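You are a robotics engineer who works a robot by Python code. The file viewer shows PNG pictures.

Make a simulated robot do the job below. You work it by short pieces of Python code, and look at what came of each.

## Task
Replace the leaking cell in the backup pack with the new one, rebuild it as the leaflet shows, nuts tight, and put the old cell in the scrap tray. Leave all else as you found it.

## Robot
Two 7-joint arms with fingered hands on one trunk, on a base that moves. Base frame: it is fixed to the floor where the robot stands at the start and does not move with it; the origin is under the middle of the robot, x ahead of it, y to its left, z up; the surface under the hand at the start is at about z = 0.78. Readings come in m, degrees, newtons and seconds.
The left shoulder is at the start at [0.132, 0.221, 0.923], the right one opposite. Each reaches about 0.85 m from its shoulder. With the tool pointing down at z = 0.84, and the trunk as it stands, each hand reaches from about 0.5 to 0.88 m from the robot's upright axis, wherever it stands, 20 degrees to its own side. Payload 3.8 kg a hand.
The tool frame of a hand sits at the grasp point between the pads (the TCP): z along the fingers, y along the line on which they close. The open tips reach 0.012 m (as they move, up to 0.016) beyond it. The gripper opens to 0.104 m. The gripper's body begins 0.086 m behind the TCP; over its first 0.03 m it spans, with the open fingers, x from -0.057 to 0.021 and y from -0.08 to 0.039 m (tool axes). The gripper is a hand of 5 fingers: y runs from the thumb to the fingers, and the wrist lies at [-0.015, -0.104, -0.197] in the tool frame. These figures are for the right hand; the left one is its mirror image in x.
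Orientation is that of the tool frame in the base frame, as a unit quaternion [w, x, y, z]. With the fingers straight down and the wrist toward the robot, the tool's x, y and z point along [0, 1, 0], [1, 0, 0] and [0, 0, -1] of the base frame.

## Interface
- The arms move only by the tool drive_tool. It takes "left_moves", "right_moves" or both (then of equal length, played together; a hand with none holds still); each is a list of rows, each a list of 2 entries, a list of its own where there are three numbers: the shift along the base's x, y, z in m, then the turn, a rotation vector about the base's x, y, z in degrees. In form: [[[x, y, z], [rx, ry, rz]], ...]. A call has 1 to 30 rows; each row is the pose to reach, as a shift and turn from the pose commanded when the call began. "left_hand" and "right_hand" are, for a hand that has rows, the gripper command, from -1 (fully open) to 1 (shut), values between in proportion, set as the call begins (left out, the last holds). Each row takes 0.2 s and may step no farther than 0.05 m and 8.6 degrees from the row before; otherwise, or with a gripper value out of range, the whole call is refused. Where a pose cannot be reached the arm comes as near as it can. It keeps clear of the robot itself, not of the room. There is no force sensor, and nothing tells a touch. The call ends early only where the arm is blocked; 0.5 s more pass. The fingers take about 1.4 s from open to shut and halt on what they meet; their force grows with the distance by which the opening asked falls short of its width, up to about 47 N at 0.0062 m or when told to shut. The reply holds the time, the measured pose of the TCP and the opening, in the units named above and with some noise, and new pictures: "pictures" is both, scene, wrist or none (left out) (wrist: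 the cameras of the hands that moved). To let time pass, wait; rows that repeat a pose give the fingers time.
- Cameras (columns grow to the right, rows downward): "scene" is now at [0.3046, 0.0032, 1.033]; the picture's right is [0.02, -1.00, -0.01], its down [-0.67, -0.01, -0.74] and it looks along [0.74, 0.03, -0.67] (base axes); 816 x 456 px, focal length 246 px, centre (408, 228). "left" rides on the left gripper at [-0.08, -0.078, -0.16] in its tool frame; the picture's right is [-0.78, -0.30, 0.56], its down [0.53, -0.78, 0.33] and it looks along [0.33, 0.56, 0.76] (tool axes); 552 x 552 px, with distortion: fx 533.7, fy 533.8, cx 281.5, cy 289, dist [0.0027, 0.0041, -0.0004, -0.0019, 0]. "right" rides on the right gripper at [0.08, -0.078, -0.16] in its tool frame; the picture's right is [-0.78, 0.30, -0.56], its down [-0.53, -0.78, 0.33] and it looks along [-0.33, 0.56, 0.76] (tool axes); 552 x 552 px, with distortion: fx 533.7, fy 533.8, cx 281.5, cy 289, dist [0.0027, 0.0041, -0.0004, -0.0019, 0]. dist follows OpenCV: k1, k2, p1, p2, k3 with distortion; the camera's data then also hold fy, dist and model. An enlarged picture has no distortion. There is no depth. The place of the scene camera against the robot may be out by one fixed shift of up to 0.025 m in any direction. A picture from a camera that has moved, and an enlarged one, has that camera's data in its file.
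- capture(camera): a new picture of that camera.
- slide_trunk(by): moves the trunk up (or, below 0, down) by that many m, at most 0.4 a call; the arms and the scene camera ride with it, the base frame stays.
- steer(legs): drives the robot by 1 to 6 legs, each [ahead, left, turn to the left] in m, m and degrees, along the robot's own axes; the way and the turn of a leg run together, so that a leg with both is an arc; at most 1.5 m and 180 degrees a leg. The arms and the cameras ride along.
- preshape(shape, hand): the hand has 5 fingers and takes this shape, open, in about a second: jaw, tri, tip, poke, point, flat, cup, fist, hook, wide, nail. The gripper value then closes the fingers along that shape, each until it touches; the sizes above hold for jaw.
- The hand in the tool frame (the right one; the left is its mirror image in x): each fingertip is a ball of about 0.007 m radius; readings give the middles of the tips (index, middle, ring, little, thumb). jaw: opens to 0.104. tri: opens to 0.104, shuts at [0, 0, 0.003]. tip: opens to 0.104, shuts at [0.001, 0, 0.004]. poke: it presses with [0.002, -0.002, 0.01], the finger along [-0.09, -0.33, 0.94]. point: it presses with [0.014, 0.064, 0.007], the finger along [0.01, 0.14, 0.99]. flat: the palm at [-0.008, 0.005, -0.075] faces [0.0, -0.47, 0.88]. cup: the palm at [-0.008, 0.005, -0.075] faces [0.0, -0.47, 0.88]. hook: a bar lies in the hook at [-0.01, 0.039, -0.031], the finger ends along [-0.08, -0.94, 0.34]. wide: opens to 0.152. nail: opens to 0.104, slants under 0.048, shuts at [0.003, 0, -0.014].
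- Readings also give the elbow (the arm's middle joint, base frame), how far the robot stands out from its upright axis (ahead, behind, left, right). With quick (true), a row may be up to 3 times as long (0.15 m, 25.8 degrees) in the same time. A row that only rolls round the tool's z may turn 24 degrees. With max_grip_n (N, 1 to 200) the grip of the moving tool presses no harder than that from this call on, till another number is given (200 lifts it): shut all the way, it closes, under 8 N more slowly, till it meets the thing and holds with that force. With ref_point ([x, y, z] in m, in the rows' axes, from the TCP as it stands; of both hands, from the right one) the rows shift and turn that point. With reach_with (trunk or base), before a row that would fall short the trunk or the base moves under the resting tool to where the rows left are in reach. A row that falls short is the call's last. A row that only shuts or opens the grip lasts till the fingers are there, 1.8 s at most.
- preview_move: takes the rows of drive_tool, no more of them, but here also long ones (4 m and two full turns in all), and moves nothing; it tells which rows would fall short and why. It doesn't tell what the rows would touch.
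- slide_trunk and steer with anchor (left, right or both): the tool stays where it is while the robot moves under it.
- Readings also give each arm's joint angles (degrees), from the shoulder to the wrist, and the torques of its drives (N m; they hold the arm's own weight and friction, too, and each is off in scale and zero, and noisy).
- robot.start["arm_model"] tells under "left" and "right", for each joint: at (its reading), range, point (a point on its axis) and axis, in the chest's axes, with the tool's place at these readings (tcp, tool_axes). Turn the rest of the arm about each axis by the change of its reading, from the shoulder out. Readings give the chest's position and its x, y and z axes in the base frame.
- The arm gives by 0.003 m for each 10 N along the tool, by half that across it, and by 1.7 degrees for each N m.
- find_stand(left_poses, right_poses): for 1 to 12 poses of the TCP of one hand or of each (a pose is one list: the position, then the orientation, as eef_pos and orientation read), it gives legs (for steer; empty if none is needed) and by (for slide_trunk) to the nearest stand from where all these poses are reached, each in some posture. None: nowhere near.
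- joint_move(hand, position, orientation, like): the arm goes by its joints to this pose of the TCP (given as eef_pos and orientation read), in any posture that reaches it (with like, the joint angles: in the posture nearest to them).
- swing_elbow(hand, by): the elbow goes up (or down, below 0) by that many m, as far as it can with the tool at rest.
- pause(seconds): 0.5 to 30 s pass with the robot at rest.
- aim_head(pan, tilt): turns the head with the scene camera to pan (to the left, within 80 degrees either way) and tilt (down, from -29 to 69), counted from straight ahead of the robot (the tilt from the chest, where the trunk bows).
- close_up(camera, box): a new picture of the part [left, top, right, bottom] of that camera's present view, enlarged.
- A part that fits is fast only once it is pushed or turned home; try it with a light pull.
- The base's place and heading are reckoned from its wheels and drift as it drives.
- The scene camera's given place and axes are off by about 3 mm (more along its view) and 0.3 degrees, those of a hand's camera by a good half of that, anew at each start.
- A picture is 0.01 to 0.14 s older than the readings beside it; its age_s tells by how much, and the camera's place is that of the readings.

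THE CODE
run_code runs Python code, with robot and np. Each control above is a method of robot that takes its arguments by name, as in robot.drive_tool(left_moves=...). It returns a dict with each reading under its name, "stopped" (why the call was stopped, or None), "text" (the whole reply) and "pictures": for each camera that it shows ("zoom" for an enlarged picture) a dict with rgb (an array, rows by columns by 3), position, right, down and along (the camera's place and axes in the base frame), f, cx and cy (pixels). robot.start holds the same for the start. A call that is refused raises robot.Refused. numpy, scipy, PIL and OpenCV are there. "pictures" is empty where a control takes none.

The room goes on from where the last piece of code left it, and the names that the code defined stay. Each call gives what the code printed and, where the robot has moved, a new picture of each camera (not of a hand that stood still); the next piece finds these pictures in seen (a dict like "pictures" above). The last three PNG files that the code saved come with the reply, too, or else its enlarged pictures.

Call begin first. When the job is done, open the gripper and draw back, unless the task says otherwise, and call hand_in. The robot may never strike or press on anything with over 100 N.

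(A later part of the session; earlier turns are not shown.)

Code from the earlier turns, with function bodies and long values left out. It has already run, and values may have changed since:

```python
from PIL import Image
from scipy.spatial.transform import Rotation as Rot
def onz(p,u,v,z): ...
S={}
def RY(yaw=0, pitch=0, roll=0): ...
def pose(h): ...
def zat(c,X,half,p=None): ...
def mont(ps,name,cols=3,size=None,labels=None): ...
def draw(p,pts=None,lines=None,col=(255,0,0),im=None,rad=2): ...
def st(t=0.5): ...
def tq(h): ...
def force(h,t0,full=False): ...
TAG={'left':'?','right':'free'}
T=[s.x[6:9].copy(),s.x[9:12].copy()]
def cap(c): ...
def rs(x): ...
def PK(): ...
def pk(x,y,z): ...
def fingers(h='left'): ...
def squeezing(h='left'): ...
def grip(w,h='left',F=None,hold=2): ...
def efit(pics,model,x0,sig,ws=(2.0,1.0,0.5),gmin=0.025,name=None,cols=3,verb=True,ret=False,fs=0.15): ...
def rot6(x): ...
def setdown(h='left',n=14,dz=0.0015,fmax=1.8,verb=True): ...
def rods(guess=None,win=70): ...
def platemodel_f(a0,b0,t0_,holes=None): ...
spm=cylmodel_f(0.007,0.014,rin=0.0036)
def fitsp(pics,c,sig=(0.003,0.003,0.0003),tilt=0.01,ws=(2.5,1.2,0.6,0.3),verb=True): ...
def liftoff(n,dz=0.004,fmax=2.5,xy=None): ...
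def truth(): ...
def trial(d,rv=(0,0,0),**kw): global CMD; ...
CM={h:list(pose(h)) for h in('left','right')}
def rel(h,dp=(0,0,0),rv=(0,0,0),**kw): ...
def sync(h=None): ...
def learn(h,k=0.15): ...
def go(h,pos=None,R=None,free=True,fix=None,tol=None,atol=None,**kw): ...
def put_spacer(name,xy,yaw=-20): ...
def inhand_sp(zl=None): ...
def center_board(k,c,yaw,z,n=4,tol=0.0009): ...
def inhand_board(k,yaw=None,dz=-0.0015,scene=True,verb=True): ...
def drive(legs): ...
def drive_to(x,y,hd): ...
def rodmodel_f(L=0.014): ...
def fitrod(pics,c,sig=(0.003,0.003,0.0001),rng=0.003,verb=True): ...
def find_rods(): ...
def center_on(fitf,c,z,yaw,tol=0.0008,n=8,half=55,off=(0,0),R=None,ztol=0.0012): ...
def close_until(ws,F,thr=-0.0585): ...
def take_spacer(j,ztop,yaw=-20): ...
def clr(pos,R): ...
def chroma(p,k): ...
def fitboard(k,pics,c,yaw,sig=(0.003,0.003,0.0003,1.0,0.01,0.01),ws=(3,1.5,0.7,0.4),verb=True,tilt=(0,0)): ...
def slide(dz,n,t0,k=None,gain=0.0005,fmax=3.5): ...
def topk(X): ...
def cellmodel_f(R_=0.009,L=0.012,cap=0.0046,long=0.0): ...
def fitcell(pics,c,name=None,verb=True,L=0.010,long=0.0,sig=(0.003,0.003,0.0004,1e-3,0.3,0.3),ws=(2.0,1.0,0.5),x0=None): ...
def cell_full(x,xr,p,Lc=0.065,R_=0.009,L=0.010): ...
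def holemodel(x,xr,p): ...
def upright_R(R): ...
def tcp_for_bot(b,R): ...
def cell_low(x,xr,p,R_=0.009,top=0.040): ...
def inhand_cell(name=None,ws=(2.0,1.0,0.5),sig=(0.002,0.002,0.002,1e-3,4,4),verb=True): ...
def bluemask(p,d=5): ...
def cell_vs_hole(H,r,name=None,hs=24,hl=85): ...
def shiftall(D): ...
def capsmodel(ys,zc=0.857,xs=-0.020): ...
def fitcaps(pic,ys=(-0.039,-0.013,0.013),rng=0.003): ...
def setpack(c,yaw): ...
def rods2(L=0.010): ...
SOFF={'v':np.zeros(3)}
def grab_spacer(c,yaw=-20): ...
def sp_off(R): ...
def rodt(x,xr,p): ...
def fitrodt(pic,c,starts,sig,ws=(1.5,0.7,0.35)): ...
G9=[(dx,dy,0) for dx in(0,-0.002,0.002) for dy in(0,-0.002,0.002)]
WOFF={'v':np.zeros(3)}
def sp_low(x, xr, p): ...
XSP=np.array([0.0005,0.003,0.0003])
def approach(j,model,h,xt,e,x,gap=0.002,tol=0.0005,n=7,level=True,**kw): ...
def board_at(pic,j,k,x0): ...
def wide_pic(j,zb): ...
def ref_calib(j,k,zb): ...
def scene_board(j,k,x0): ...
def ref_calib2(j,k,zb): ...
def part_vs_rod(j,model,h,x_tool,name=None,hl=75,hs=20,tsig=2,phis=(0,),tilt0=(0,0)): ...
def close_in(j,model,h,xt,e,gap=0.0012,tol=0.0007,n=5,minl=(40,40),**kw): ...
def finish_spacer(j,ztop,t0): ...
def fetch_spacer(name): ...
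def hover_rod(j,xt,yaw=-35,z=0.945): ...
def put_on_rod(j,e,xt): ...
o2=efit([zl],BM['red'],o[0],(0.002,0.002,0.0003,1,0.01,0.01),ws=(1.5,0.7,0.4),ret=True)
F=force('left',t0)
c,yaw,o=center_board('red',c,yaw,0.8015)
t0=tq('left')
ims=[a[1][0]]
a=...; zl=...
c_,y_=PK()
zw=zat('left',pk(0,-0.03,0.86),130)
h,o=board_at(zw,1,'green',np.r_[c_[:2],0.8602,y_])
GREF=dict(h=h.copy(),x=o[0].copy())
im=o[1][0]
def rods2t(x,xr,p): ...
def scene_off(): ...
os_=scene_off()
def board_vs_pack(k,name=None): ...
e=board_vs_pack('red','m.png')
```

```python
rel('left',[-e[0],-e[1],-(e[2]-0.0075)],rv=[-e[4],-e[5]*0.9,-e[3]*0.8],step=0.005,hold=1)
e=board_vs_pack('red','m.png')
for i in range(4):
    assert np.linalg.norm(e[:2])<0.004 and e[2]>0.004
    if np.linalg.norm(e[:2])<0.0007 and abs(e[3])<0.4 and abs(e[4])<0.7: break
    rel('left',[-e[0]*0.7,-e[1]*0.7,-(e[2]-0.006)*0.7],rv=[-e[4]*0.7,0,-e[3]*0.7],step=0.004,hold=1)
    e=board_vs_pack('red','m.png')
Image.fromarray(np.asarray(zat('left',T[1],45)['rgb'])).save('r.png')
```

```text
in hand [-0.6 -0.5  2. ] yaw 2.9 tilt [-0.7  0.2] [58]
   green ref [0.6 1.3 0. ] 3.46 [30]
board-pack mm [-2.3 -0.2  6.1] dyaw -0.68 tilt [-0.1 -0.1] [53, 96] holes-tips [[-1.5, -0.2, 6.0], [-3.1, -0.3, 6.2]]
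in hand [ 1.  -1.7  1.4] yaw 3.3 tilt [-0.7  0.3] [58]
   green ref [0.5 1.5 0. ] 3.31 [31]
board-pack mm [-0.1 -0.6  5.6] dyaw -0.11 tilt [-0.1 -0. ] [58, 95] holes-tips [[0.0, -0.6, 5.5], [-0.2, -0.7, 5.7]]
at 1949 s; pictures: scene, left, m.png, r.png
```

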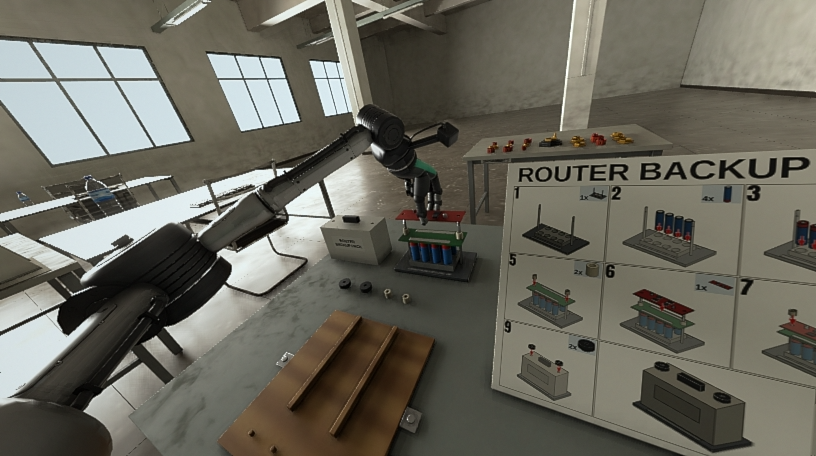

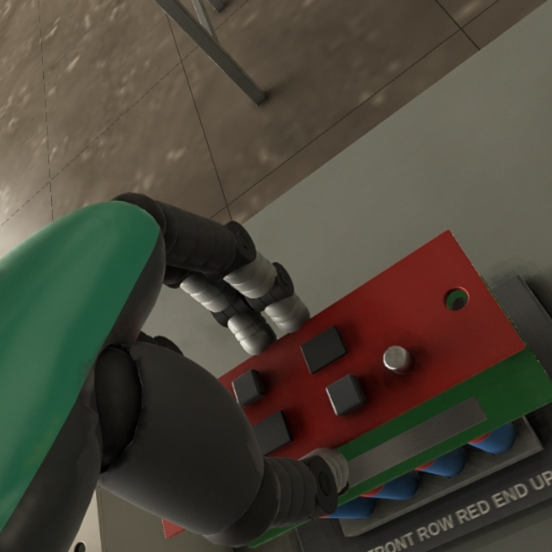

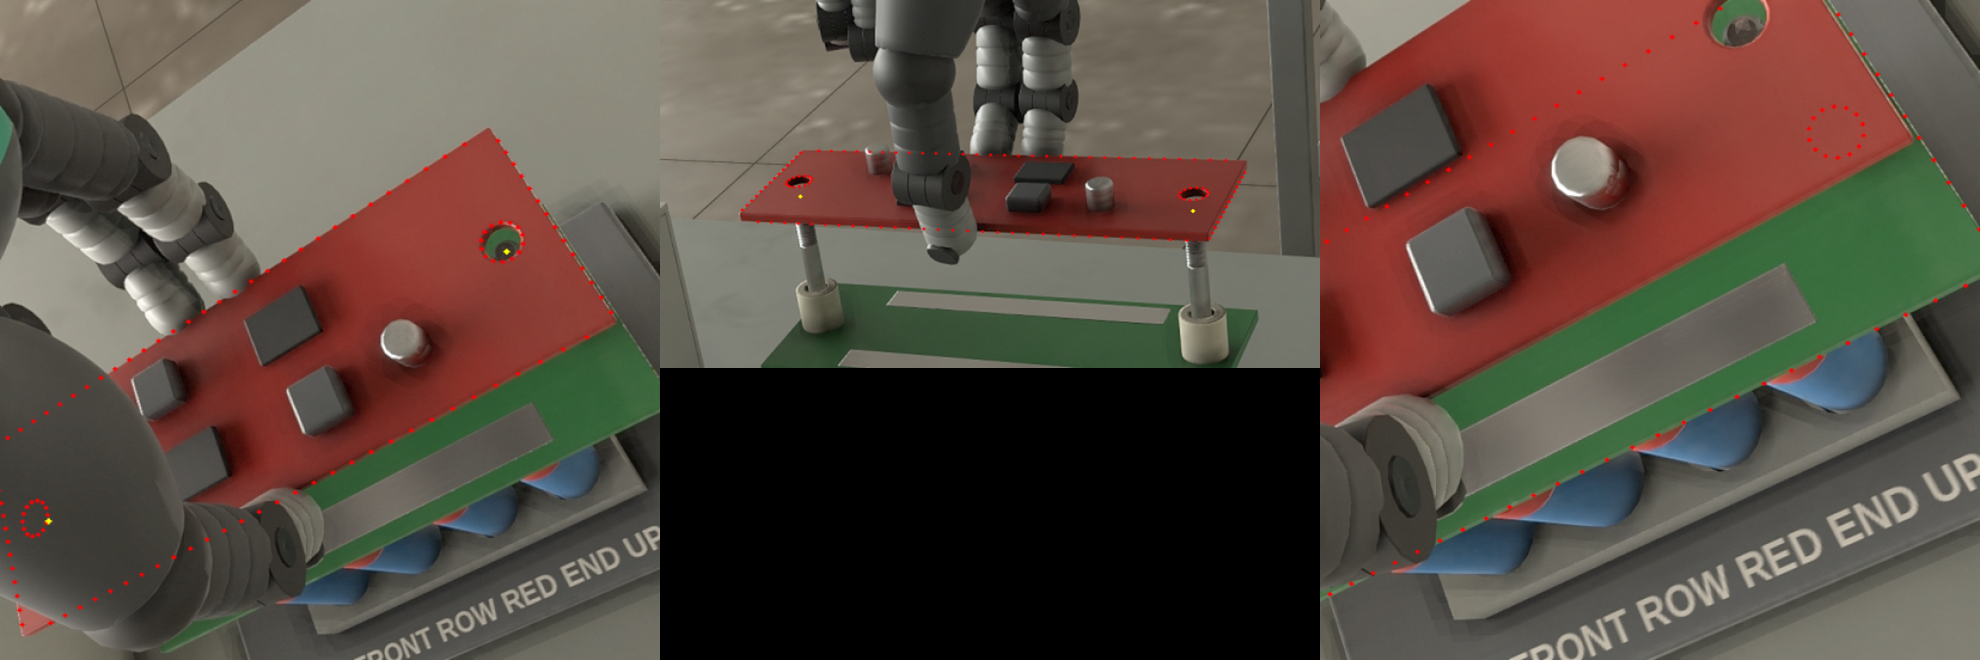

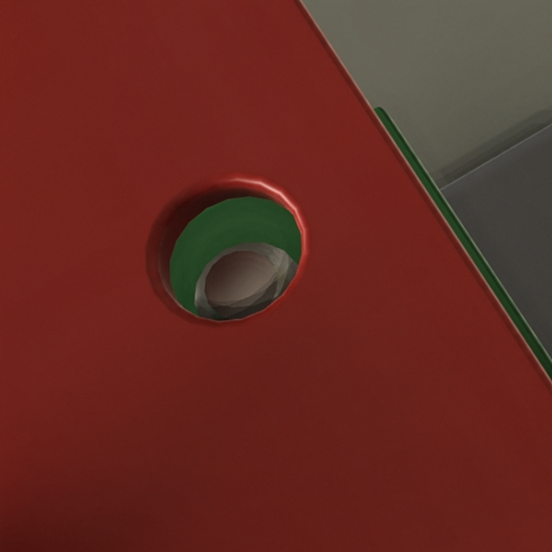

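```python
st(); t0=tq('left')
for i in range(6):
    rel('left',[0,0.0004 if i==0 else 0,-0.002],step=0.004,hold=1); F=force('left',t0); print(S['left_eef_pos'],S['left_width'],F.round(1),end=' '); o=inhand_board('red')
    if np.linalg.norm(F)>1.8 or np.abs(o[0][4:6]).max()>3.5: break
mont([zat('left',T[1],60),zat('scene',PK()[0],46)],'m.png',cols=2)
```

```text
[0.8525, 0.3247, 0.915] 0.0431 [ 0.5 -0.1 -0.1] in hand [0.7 0.8 2.7] yaw 3.3 tilt [-0.7  0.2] [59]
[0.8537, 0.324, 0.9115] 0.0431 [-0.  -0.   0.1] in hand [ 1.1 -0.   1.6] yaw 3.2 tilt [-0.9  0.2] [56]
[0.8543, 0.3237, 0.9089] 0.0431 [-0.4  0.1  0.2] in hand [ 1.3 -2.1  1.8] yaw 3.2 tilt [-0.7  0.4] [54]
[0.8531, 0.3232, 0.9088] 0.0431 [-0.9 -0.   0.9] in hand [ 2.6 -1.   3.5] yaw 3.3 tilt [-0.4 -0.1] [57]
[0.8526, 0.3245, 0.9055] 0.0431 [-0.4 -0.   0.1] in hand [-0.1 -0.9  1.3] yaw 3.2 tilt [-0.8  0.2] [61]
[0.852, 0.323, 0.9048] 0.0431 [-0.4 -0.   0.2] in hand [ 1.3 -1.3  3.3] yaw 3.2 tilt [-1.1  0.5] [56]
at 1953 s; pictures: scene, left, m.png
```

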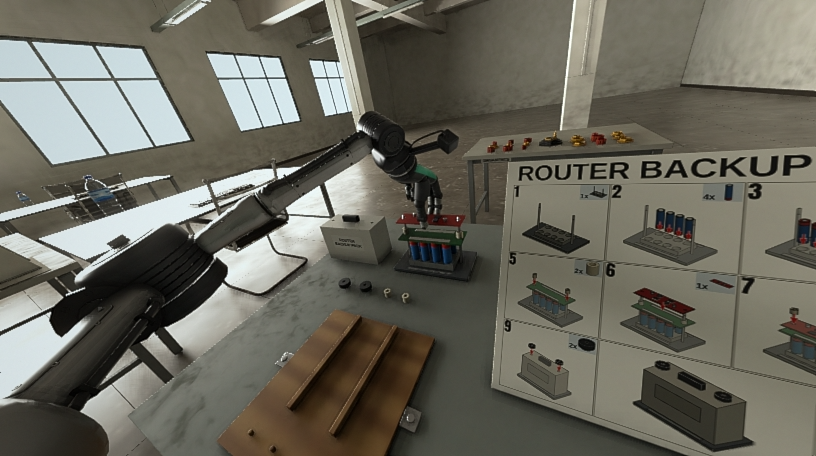

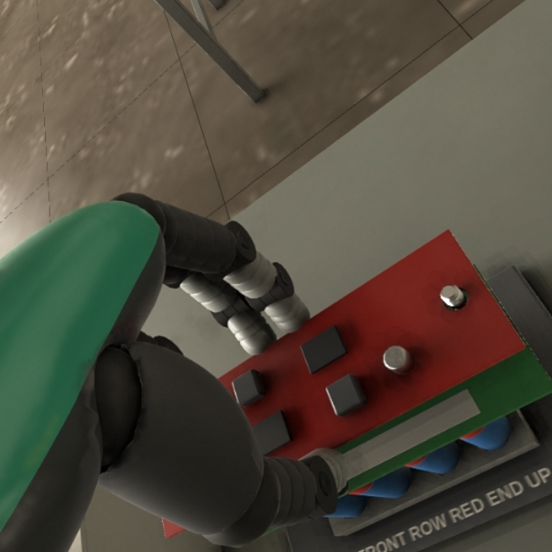

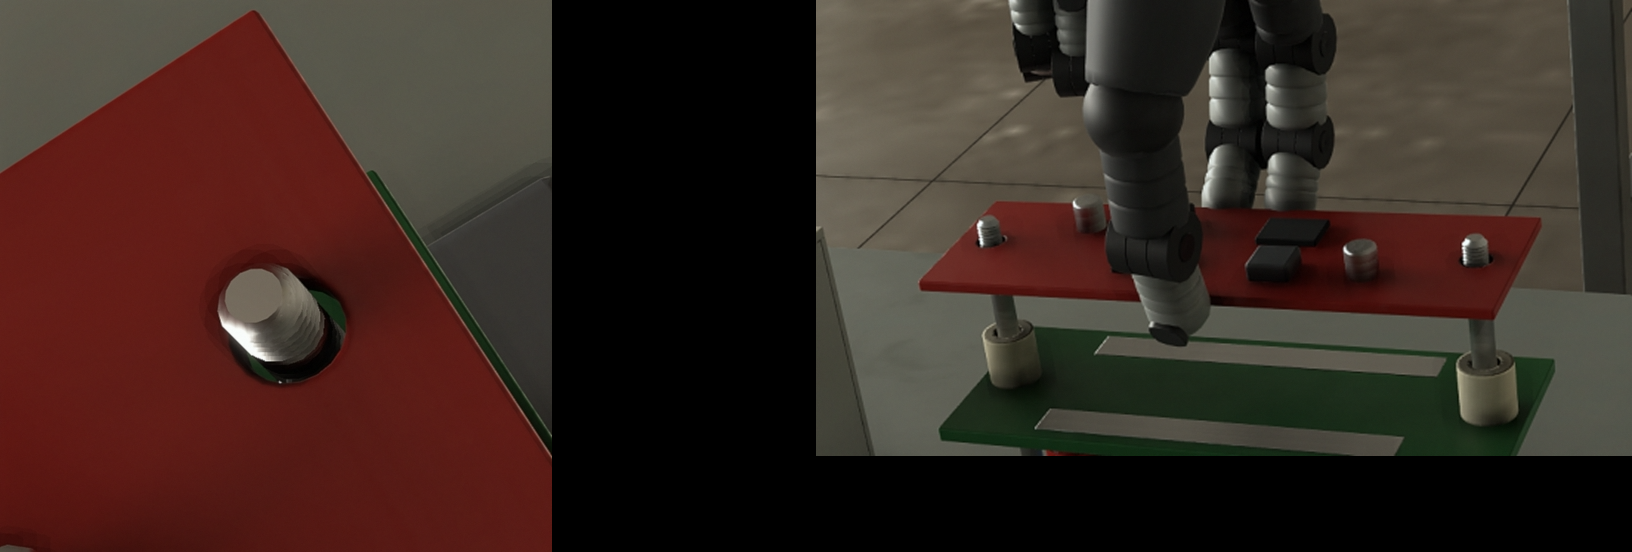

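```python
ok=slide(-0.0042,5,t0,'red'); print(ok); assert ok
print(setdown(n=6,dz=0.0014,fmax=1.5))
st(); print(pose('left')[0]); o=inhand_board('red'); print(o[0])
assert o[0][2]<0.879
rel('left',[0,0,0.0008],hold=1); grip(0.062,F=6); st(); print(S['left_width'])
rel('left',[0,0,0.02],step=0.005); rel('left',[0,0,0.06],step=0.012)
go('left',[0.83,0.35,0.97],RY(-15)); grip(0.074,F=6); Tb=[t.copy() for t in T]; ims=find_rods(); print([(T[j]-Tb[j]).round(4) for j in (0,1)])
mont([cap('left'),zat('scene',PK()[0]-[0,0,0.035],46)],'m.png',cols=2)
```

```text
[0.8528, 0.3232, 0.9006] 0.0431 [ 0.2 -0.4  0. ] in hand [ 2.1 -0.9  3.1] yaw 3.2 tilt [-0.8  0.3] [57]
    [0.8535, 0.3245, 0.8971] 0.0431 [-0.3 -0.1  0.1] in hand [ 1.3 -1.1  2.7] yaw 3.2 tilt [-1.   0.4] [57]
    [0.8529, 0.3248, 0.8926] 0.0431 [ 0.4 -0.2 -0.5] in hand [ 1.2 -2.   2.1] yaw 3.2 tilt [-1.   0.5] [59]
    [0.8521, 0.3242, 0.8869] 0.0447 [-0.6 -0.2  0.7] in hand [ 1.4 -0.2  0.8] yaw 2.8 tilt [-1.6  0.7] [54]
    [0.8512, 0.3257, 0.8832] 0.045 [-0.6 -0.2  0.8] in hand [0.1 1.4 1.1] yaw 3.1 tilt [-3.   0.9] [53]
True
    [0.8526, 0.3258, 0.8825] [-0.3 -0.4  0.4]
    [0.8526, 0.3245, 0.8812] [-1.1 -0.1  0.6]
    [0.8533, 0.3241, 0.8791] [-0.5  0.1 -0.1]
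    [0.8529, 0.324, 0.8785] [ 0.5 -0.2  0.8]
    [0.853, 0.3231, 0.8774] [-0.9  0.7  3.4]
True
[0.853  0.323  0.8773]
in hand [ 0.7 -1.2  0.7] yaw 3.4 tilt [-0.9  1.1] [61]
[ 0.8518  0.3237  0.8766  3.4087 -0.878   1.0694]
0.0612
rod [0.8482 0.3906 0.9073] [46]
rod [0.8561 0.2606 0.9073] [47]
len 0.1303 (array([0.8521, 0.3256, 0.9073]), np.float64(3.502464930837222))
[array([0.0004, 0.003 , 0.    ]), array([0.0002, 0.0027, 0.    ])]
at 1969 s; pictures: scene, left, m.png
```

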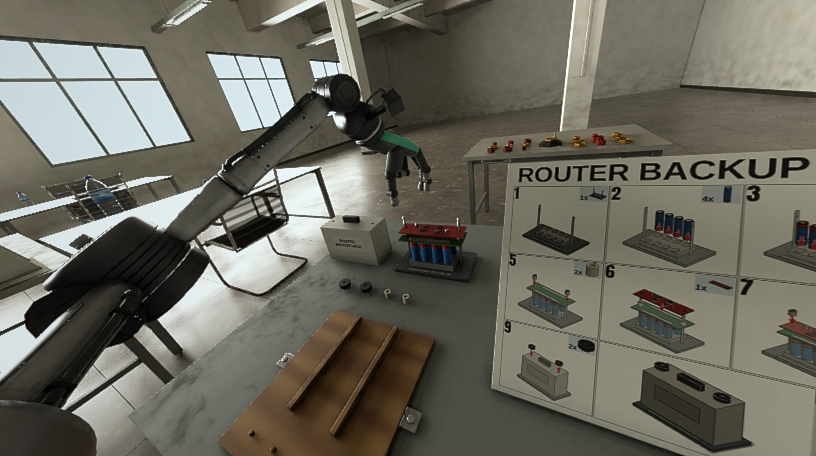

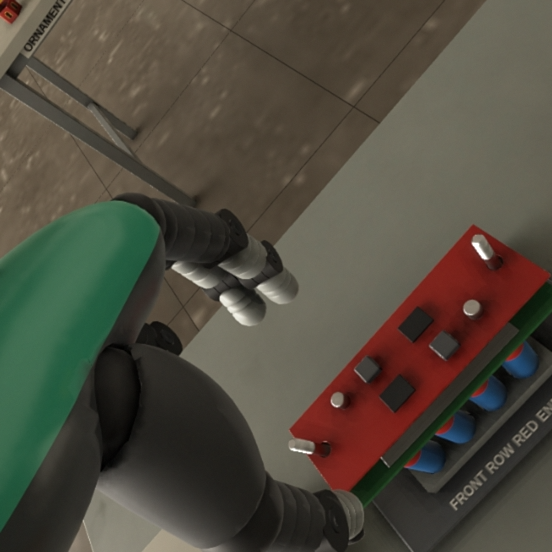

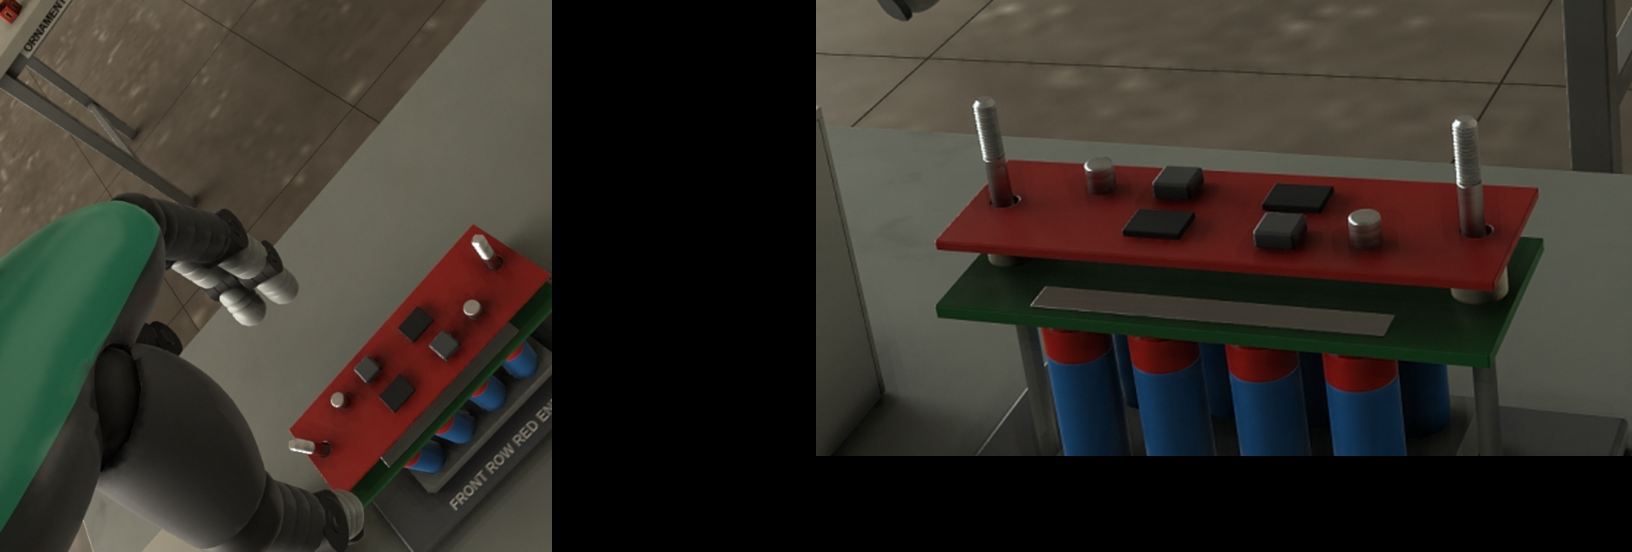

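```python
setpack([0.852,0.3245],3.55)
grip(0.026,F=6)
o=fetch_spacer('s0'); hover_rod(0,XSP); o=inhand_sp()
WOFF['v']=np.array([0,0.001,0]); SOFF['v']=np.array([-0.0012,-0.0009,0.0008])
mont(ref_calib2(0,'red',0.8765),'r.png',cols=2)
e,x=part_vs_rod(0,spm,0.014,XSP,'m.png',hl=85,hs=26)
```

```text
fit [ 0.7156  0.378   0.7944 -0.     -0.0003 -0.0002] inliers [94] of [100]
   F [ 0.2 -0.1 -0.3]
   e [ 1.9 -1.8  0.1] [99]   e [0.4 1.7 0. ] [98]   e [-0.6  0.5  0.1] [98]   e [-0.6  0.5  0.1] [99]
   close 0.0095 0.0109 [[-0.0094, 0.0097, 0.0031], [0.0085, 0.0108, 0.0031], [-0.0009, -0.0092, 0.0014]] -0.065
True [ 0.  -0.1  0. ] 0.011 [[-0.0094, 0.0097, 0.0031], [0.0085, 0.0108, 0.0031], [0.0002, -0.0107, 0.0022]] -0.0643
in hand [1.2 3.5 0. ] tilt [0.3 5.2] [63]
in hand [ 2.   1.8 -0.4] tilt [3.4 8.4] [59]
calib wrist [-0.9  0.9 -0. ] [64] scene [-1.2 -0.6  0.9] [63] hole-rod [-0.2 -1. ] 3.64 [67]
   scene board [ 0.  -0.  -0.2] [48]
refs [-0.9  0.8  0. ] [68] [-1.2 -0.7  0.9] [49] | bottom-tip mm [-1.7  2.7 21.9] tilt [-1.3  3.4] [42, 56] w 0.0084 tcp [0.8439, 0.392, 0.9435]
at 1994 s; pictures: scene, left, r.png, m.png
```

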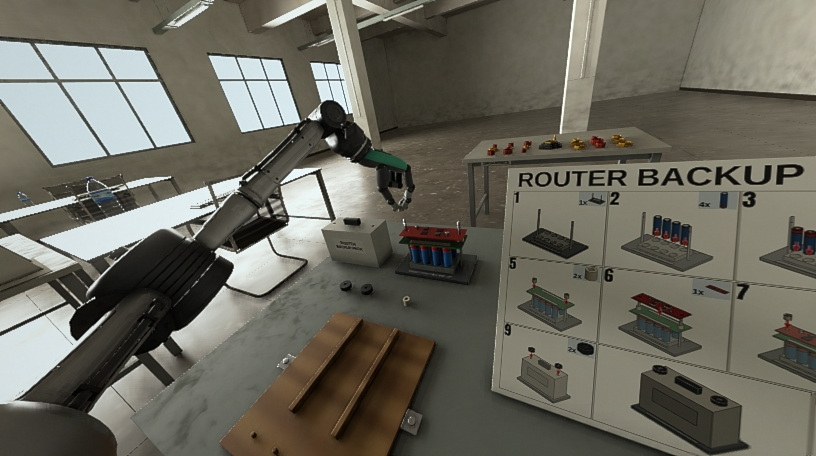

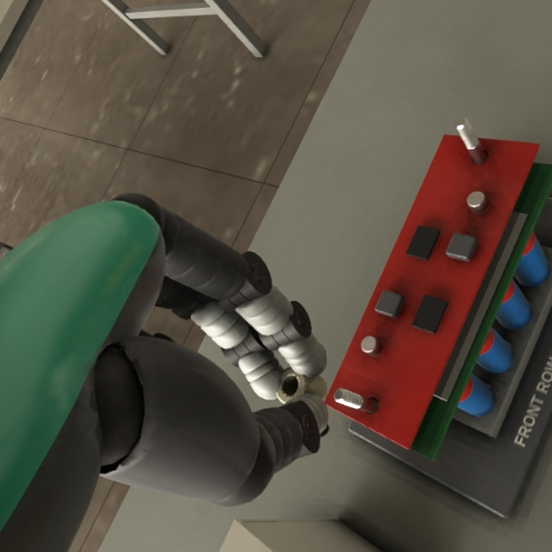

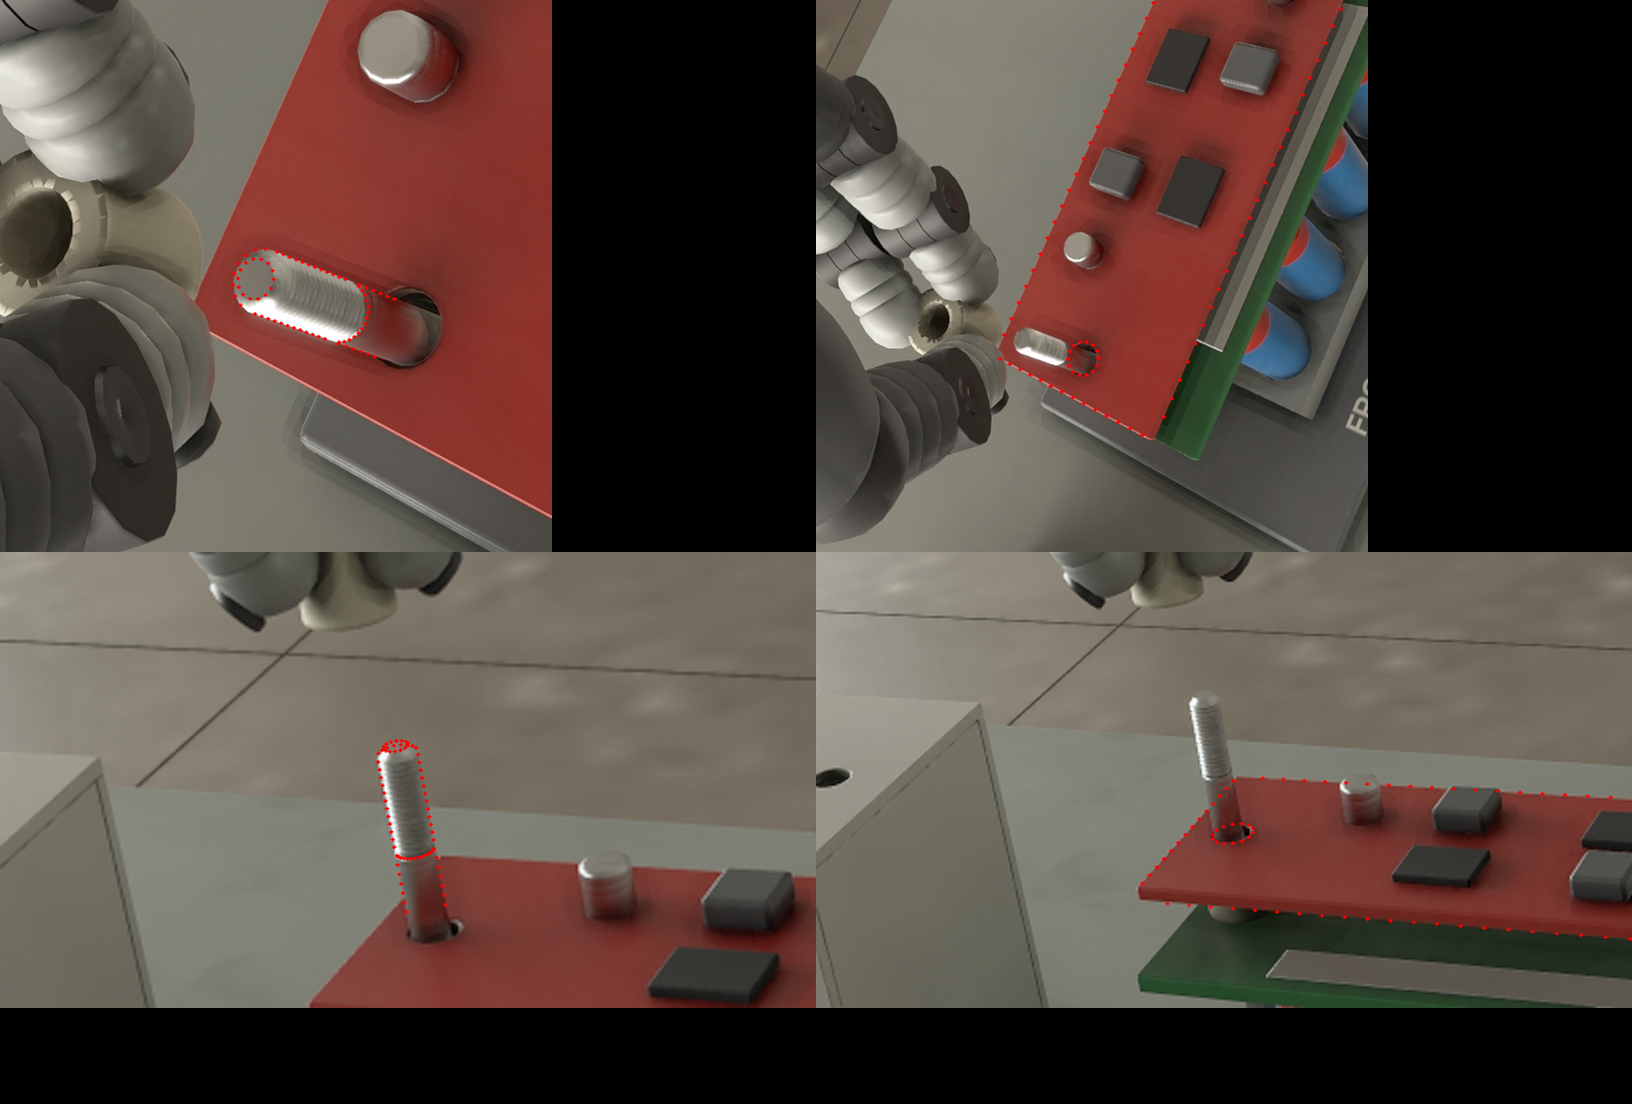

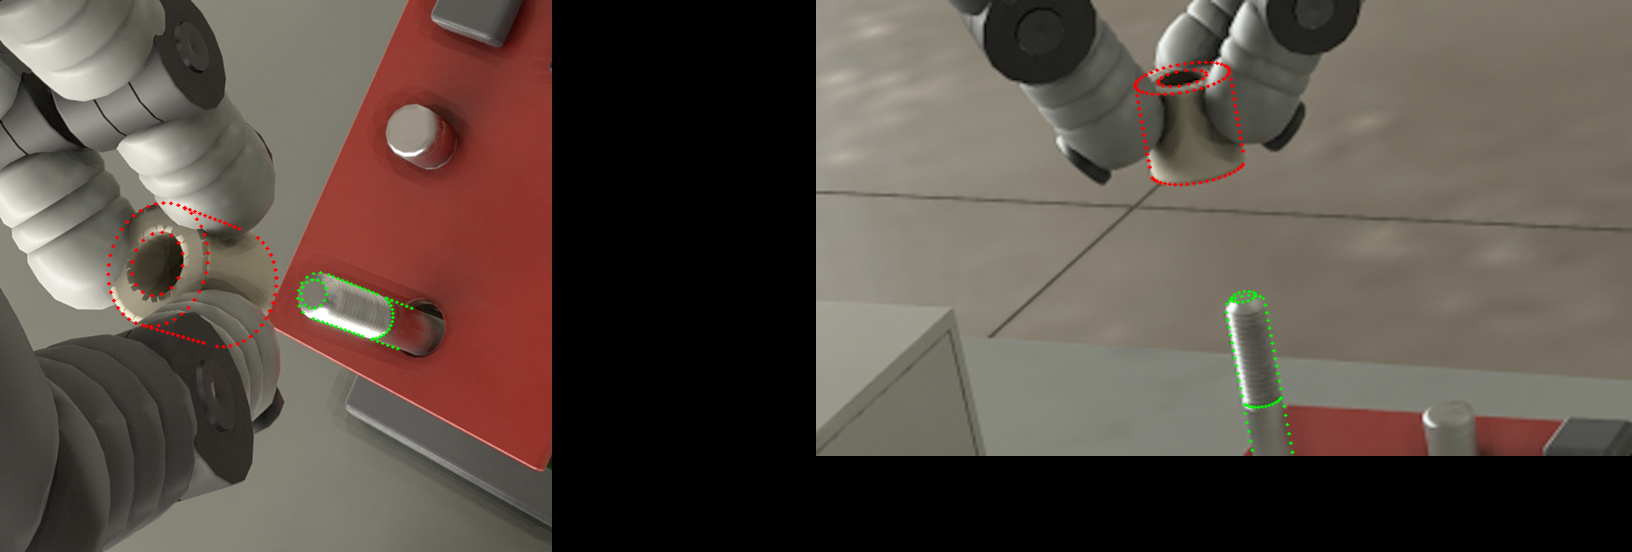

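```python
XS3=np.array([0.0008,0.002,0.0])
e,x=part_vs_rod(0,spm,0.014,XS3,None,hl=85,hs=26,tsig=6,tilt0=(-1,5))
rv=np.array([-x[4],-x[5],0])*0.85; b=pose('left')[1].apply(XS3)-[0,0,0.014]
rel('left',np.r_[-e[:2]*0.9,-(e[2]-0.010)]-np.cross(np.radians(rv),b),rv=rv,step=0.005,hold=1)
e,x=part_vs_rod(0,spm,0.014,XS3,'m.png',tsig=4)
```

```text
refs [-0.9  0.8  0. ] [65] [-1.2 -0.7  0.9] [48] | bottom-tip mm [-1.7  2.7 21.9] tilt [-1.3  3.7] [41, 54] w 0.0084 tcp [0.8439, 0.392, 0.9435]
refs [0.4 1.4 0. ] [59] [-1.2 -0.7  1. ] [47] | bottom-tip mm [-0.2 -0.3 10.5] tilt [-0.8  0.8] [48, 62] w 0.0084 tcp [0.846, 0.389, 0.9319]
at 1996 s; pictures: scene, left, m.png
```

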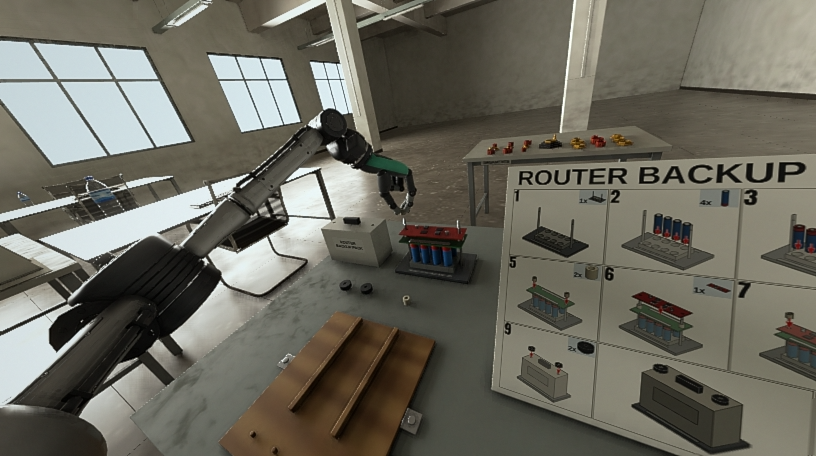

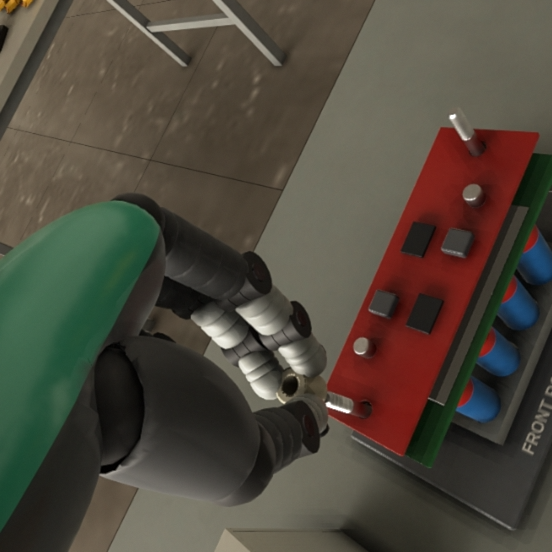

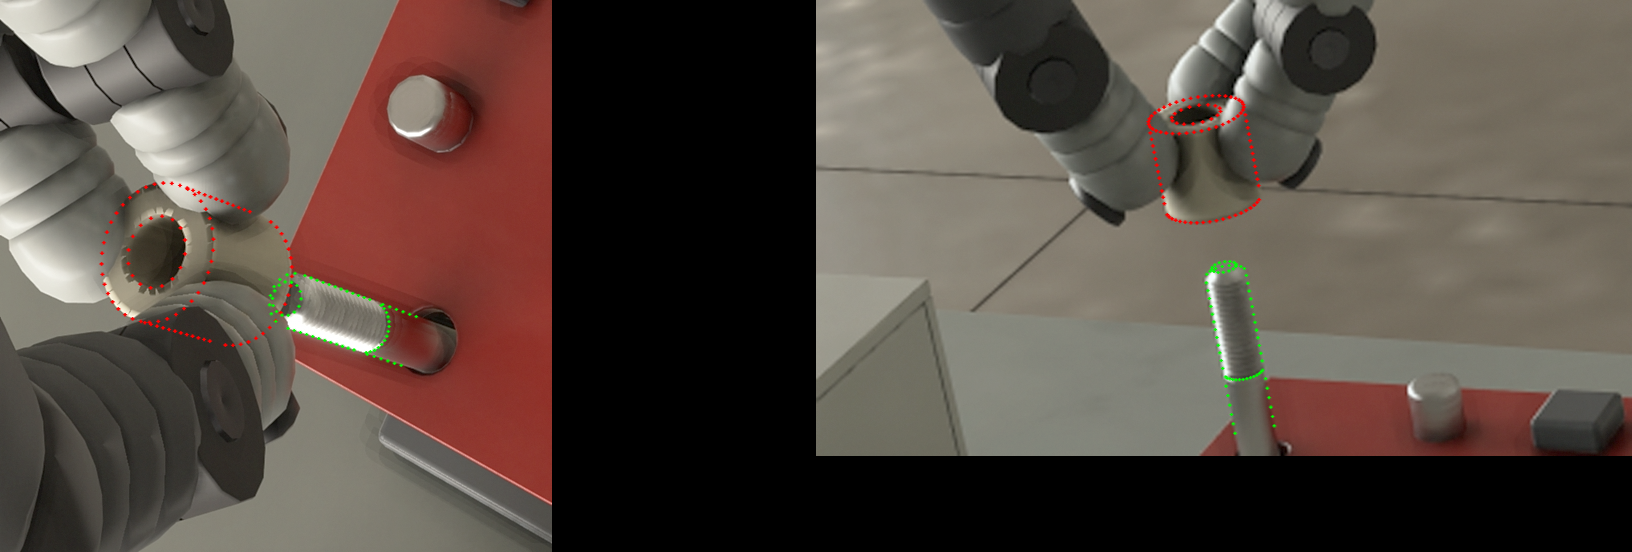

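```python
e,t0=put_on_rod(0,e,XS3)
```

```text
refs [0.7 0.3 0. ] [55] [-1.2 -0.7  0.9] [47] | bottom-tip mm [ 0.2 -0.7  3.8] tilt [-0.4  3. ] [48, 60] w 0.0086 tcp [0.8468, 0.389, 0.9255]
refs [-0.5  0.3  0. ] [57] [-1.2 -0.7  1. ] [47] | bottom-tip mm [0.1 0.4 2.2] tilt [0.6 3.2] [50, 57] w 0.0083 tcp [0.8462, 0.3894, 0.9245]
[0.8465, 0.3902, 0.9222] 0.0083 [-0.2 -0.  -0.3]
[0.8461, 0.3893, 0.9207] 0.0083 [-0.1  0.1 -0.3]
[0.8471, 0.3902, 0.9185] 0.0083 [-0.1  0.1 -0.2]
[0.8458, 0.3879, 0.9163] 0.0083 [-0.4  0.2  0.5]
refs [0.6 0.4 0. ] [55] [-1.2 -0.7  1. ] [48] | bottom-tip mm [-0.3 -0.8 -5.9] tilt [1.1 3.2] [54, 61] w 0.0083 tcp [0.846, 0.3879, 0.916]
at 2002 s; pictures: scene, left, m.png, m2.png
```

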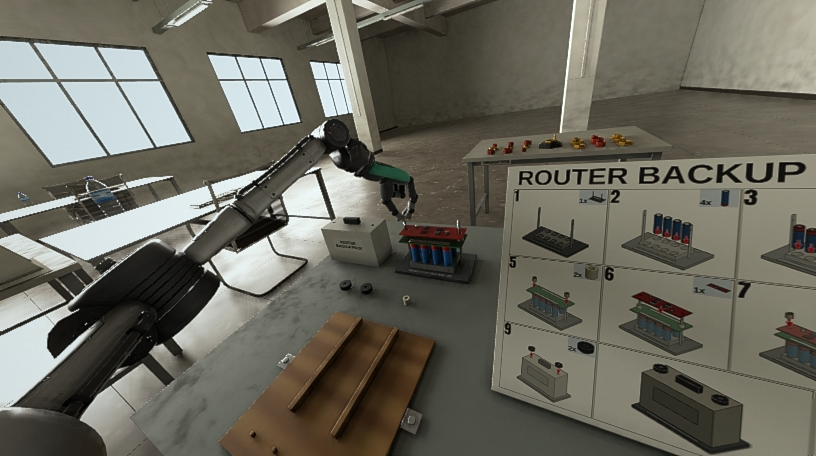

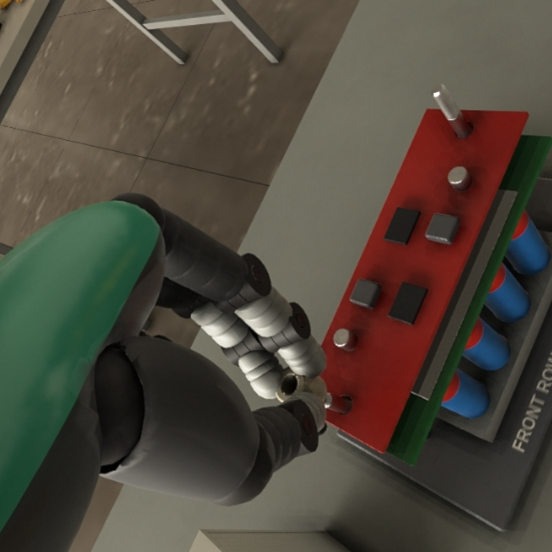

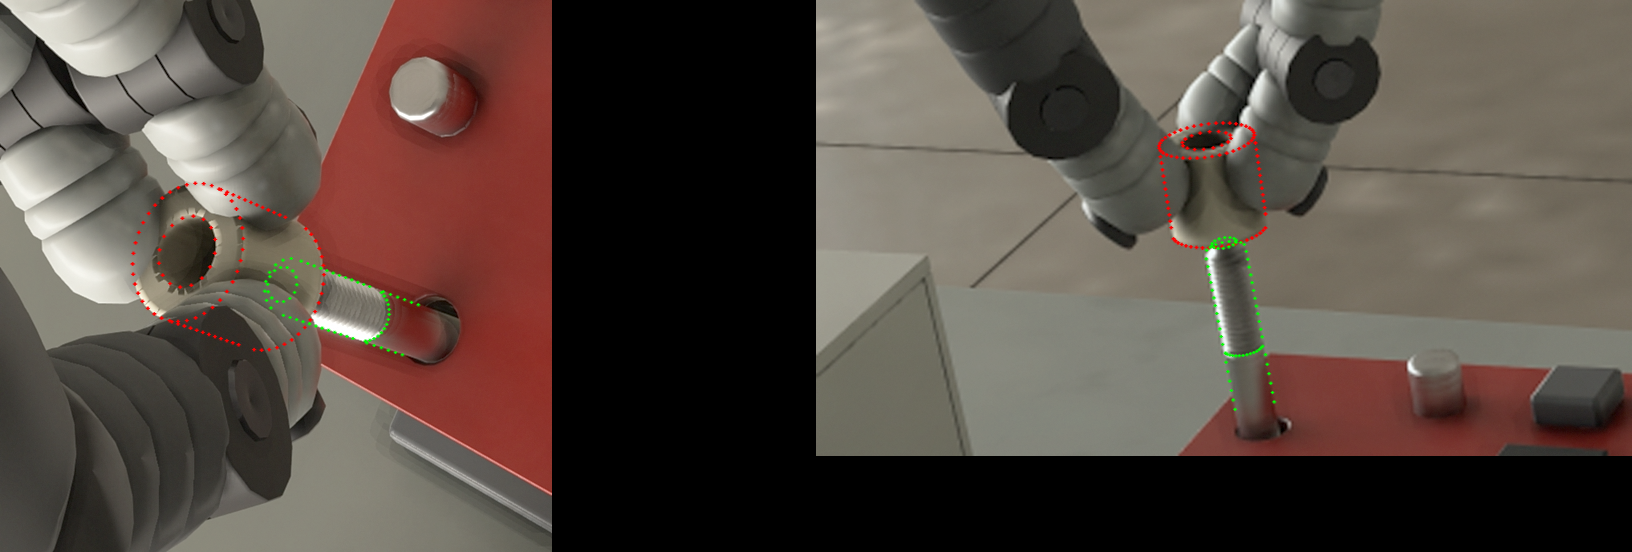

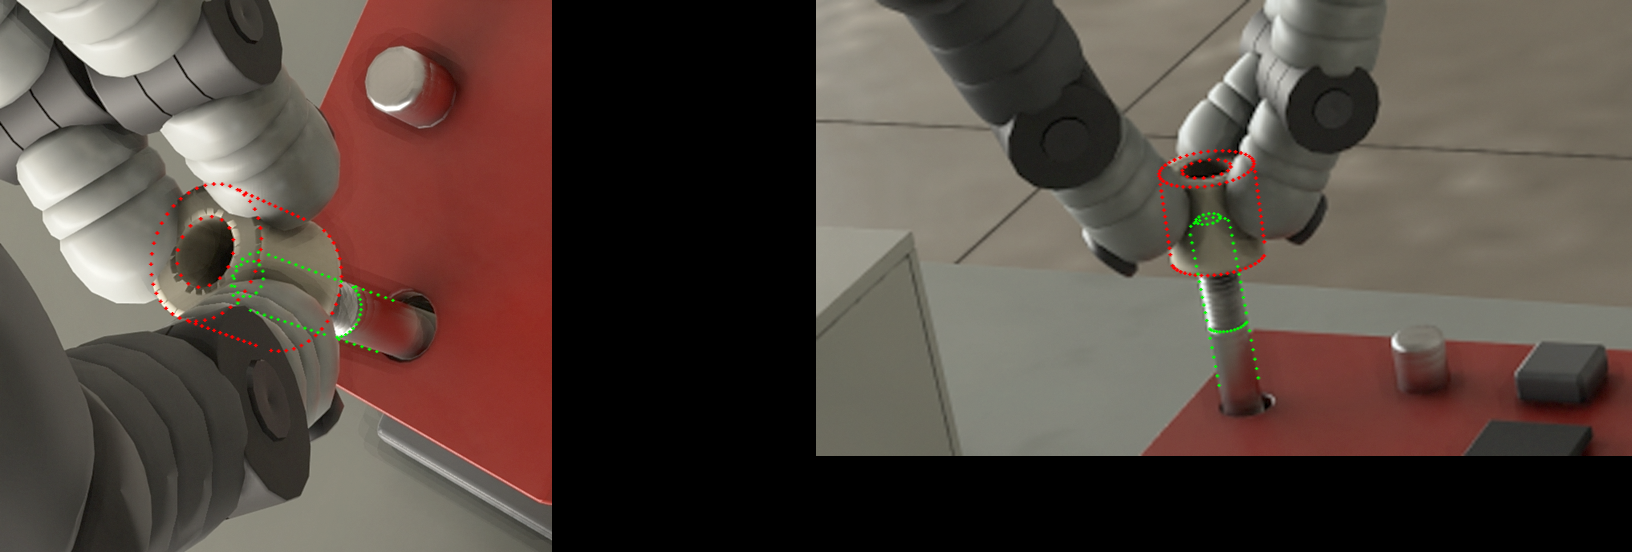

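```python
pw=cap('left'); print('capacitor top',onz(pw,342,337,0.8845)-T[0])
rel('left',[0,0.0006,0],hold=1); assert slide(-0.005,2,t0)
off=T[0][:2]-CM['left'][0][:2]; p,R=pose('left'); o=R.apply(XS3); d=o-Rot.from_euler('z',18,degrees=True).apply(o)
rel('left',[d[0],d[1],0],rv=[0,0,18],astep=3); st(); print(S['left_eef_pos'],S['left_width']); t0=tq('left')
def finish_spacer(j,ztop,t0,w=0.022):
    n=int(np.ceil((pose('left')[0][2]-(ztop+0.004))/0.005)); dz=-(pose('left')[0][2]-(ztop+0.004))/n
    ok=slide(dz,n,t0); assert ok
    print(setdown(n=2,dz=0.0012,fmax=1.2)); print(pose('left')[0])
    grip(w,F=6); st(); rel('left',[0,0,0.02],step=0.006); rel('left',[0,0,0.935-CM['left'][0][2]],step=0.012); st(); TAG['left']='free'
    c=np.r_[T[j][:2],ztop]; zl=zat('left',c-[0,0,0.005],60); zs=zat('scene',c,20); zs['position']=np.array(zs['position'])-SOFF['v']
    o=fitsp([zs],c,sig=(0.0003,0.002,0.003),ws=(2,1,0.5)); return [zl['rgb'],o[1][0]]
mont(finish_spacer(0,0.8903,t0),'m.png',cols=2)
```

```text
capacitor top [ 0.0113 -0.0254 -0.0228]
    [0.8459, 0.3896, 0.9127] 0.0083 [ 0.  -0.  -0.4] 
    [0.8456, 0.3906, 0.9054] 0.0072 [-0.1 -0.1 -0.5] 
[0.8457, 0.3902, 0.9059] 0.0072
    [0.8469, 0.3888, 0.9025] 0.0072 [-0.2  0.3  0.3] 
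    [0.8453, 0.3887, 0.8981] 0.0072 [ 0.3  0.2 -0.5] 
    [0.845, 0.3902, 0.895] 0.0073 [ 0.6  0.  -0.5] 
    [0.8454, 0.3901, 0.8946] [-1.4  0.2  1. ]
    [0.8456, 0.3903, 0.8929] [-1.1  0.3  0.3]
False
[0.8456 0.3903 0.8929]
fit [ 0.8479  0.3896  0.8904 -0.      0.0001  0.0004] inliers [82] of [100]
at 2014 s; pictures: scene, left, m.png
```

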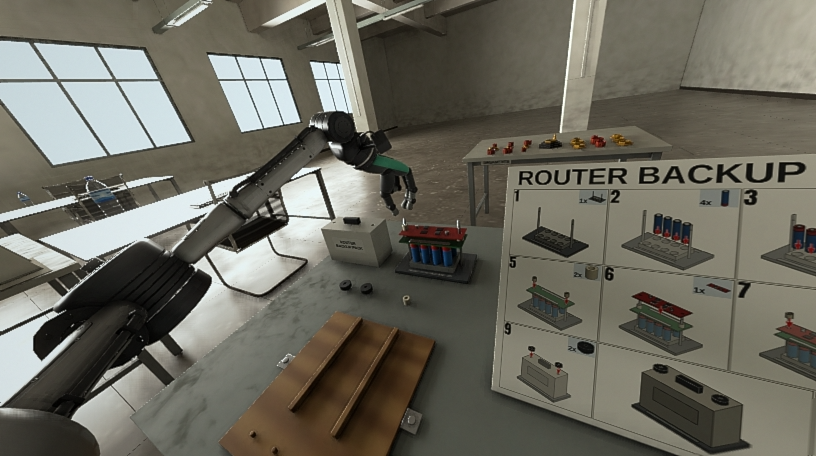

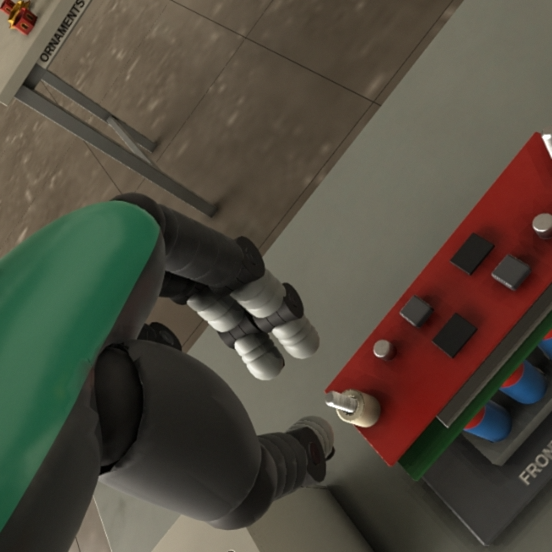

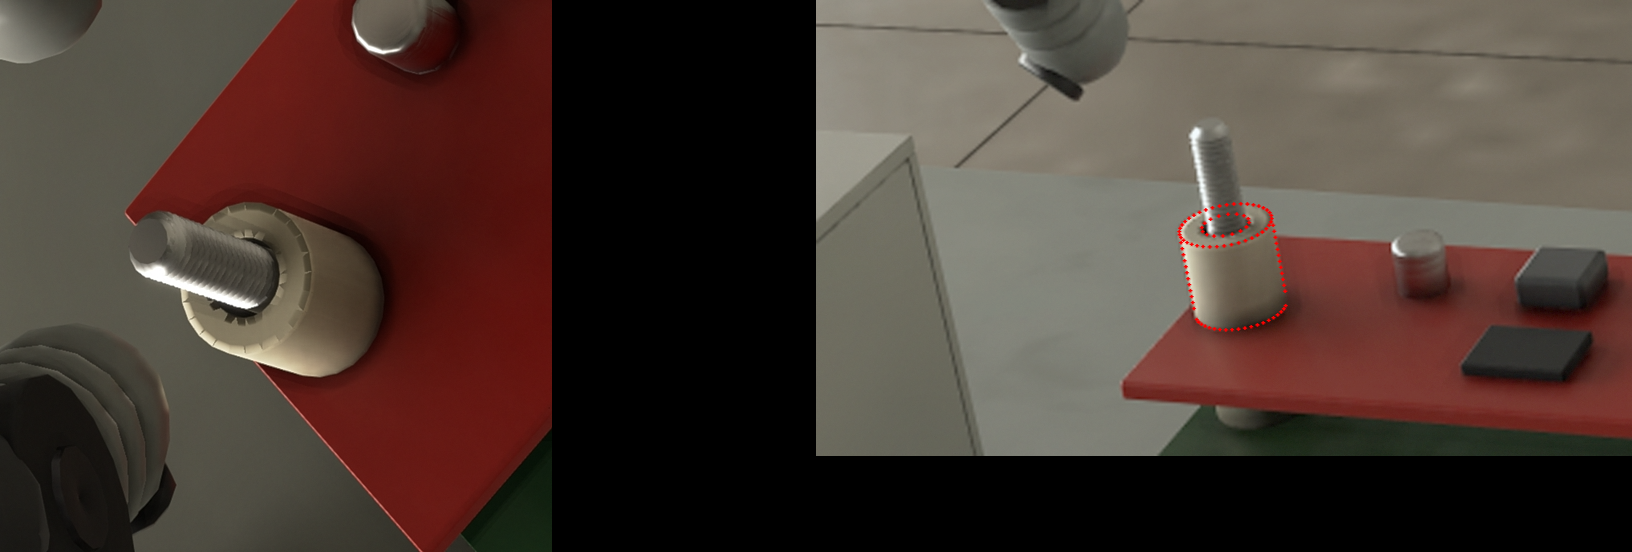

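```python
grip(0.026,F=6)
o=fetch_spacer('s1'); hover_rod(1,XSP); o=inhand_sp()
WOFF['v']=np.array([0,0.001,0])
mont(ref_calib2(1,'red',0.8765),'r.png',cols=2)
e,x=part_vs_rod(1,spm,0.014,XS3,'m.png',hl=85,hs=26,tsig=4)
```

```text
fit [ 0.7154  0.3332  0.7948 -0.     -0.0004  0.0002] inliers [95] of [100]
   F [ 0.2 -0.  -0.3]
   e [-0.4  0.4 -0.5] [99]
   close 0.0095 0.0106 [[-0.0094, 0.0109, 0.0026], [0.0095, 0.0106, 0.0026], [-0.0009, -0.0095, 0.0017]] -0.0658
True [-0.1  0.1  0. ] 0.0106 [[-0.0094, 0.0109, 0.0026], [0.0095, 0.0106, 0.0026], [-0.0009, -0.0095, 0.0017]] -0.0658
in hand [ 1.8  2.  -0.2] tilt [0.  2.5] [65]
in hand [0.6 2.3 1.2] tilt [ 2.6 -0.3] [68]
calib wrist [-0.2 -0.4 -0. ] [64] scene [-1.2 -0.9  0.3] [56] hole-rod [ 0.1 -0.9] 4.0 [53]
   scene board [ 0.   0.1 -0. ] [49]
refs [-0.2 -0.4  0. ] [53] [-1.2 -0.9  0.3] [49] | bottom-tip mm [ 0.3  2.4 23.5] tilt [3.5 1.2] [54, 54] w 0.0089 tcp [0.8542, 0.2618, 0.9454]
at 2038 s; pictures: scene, left, r.png, m.png
```

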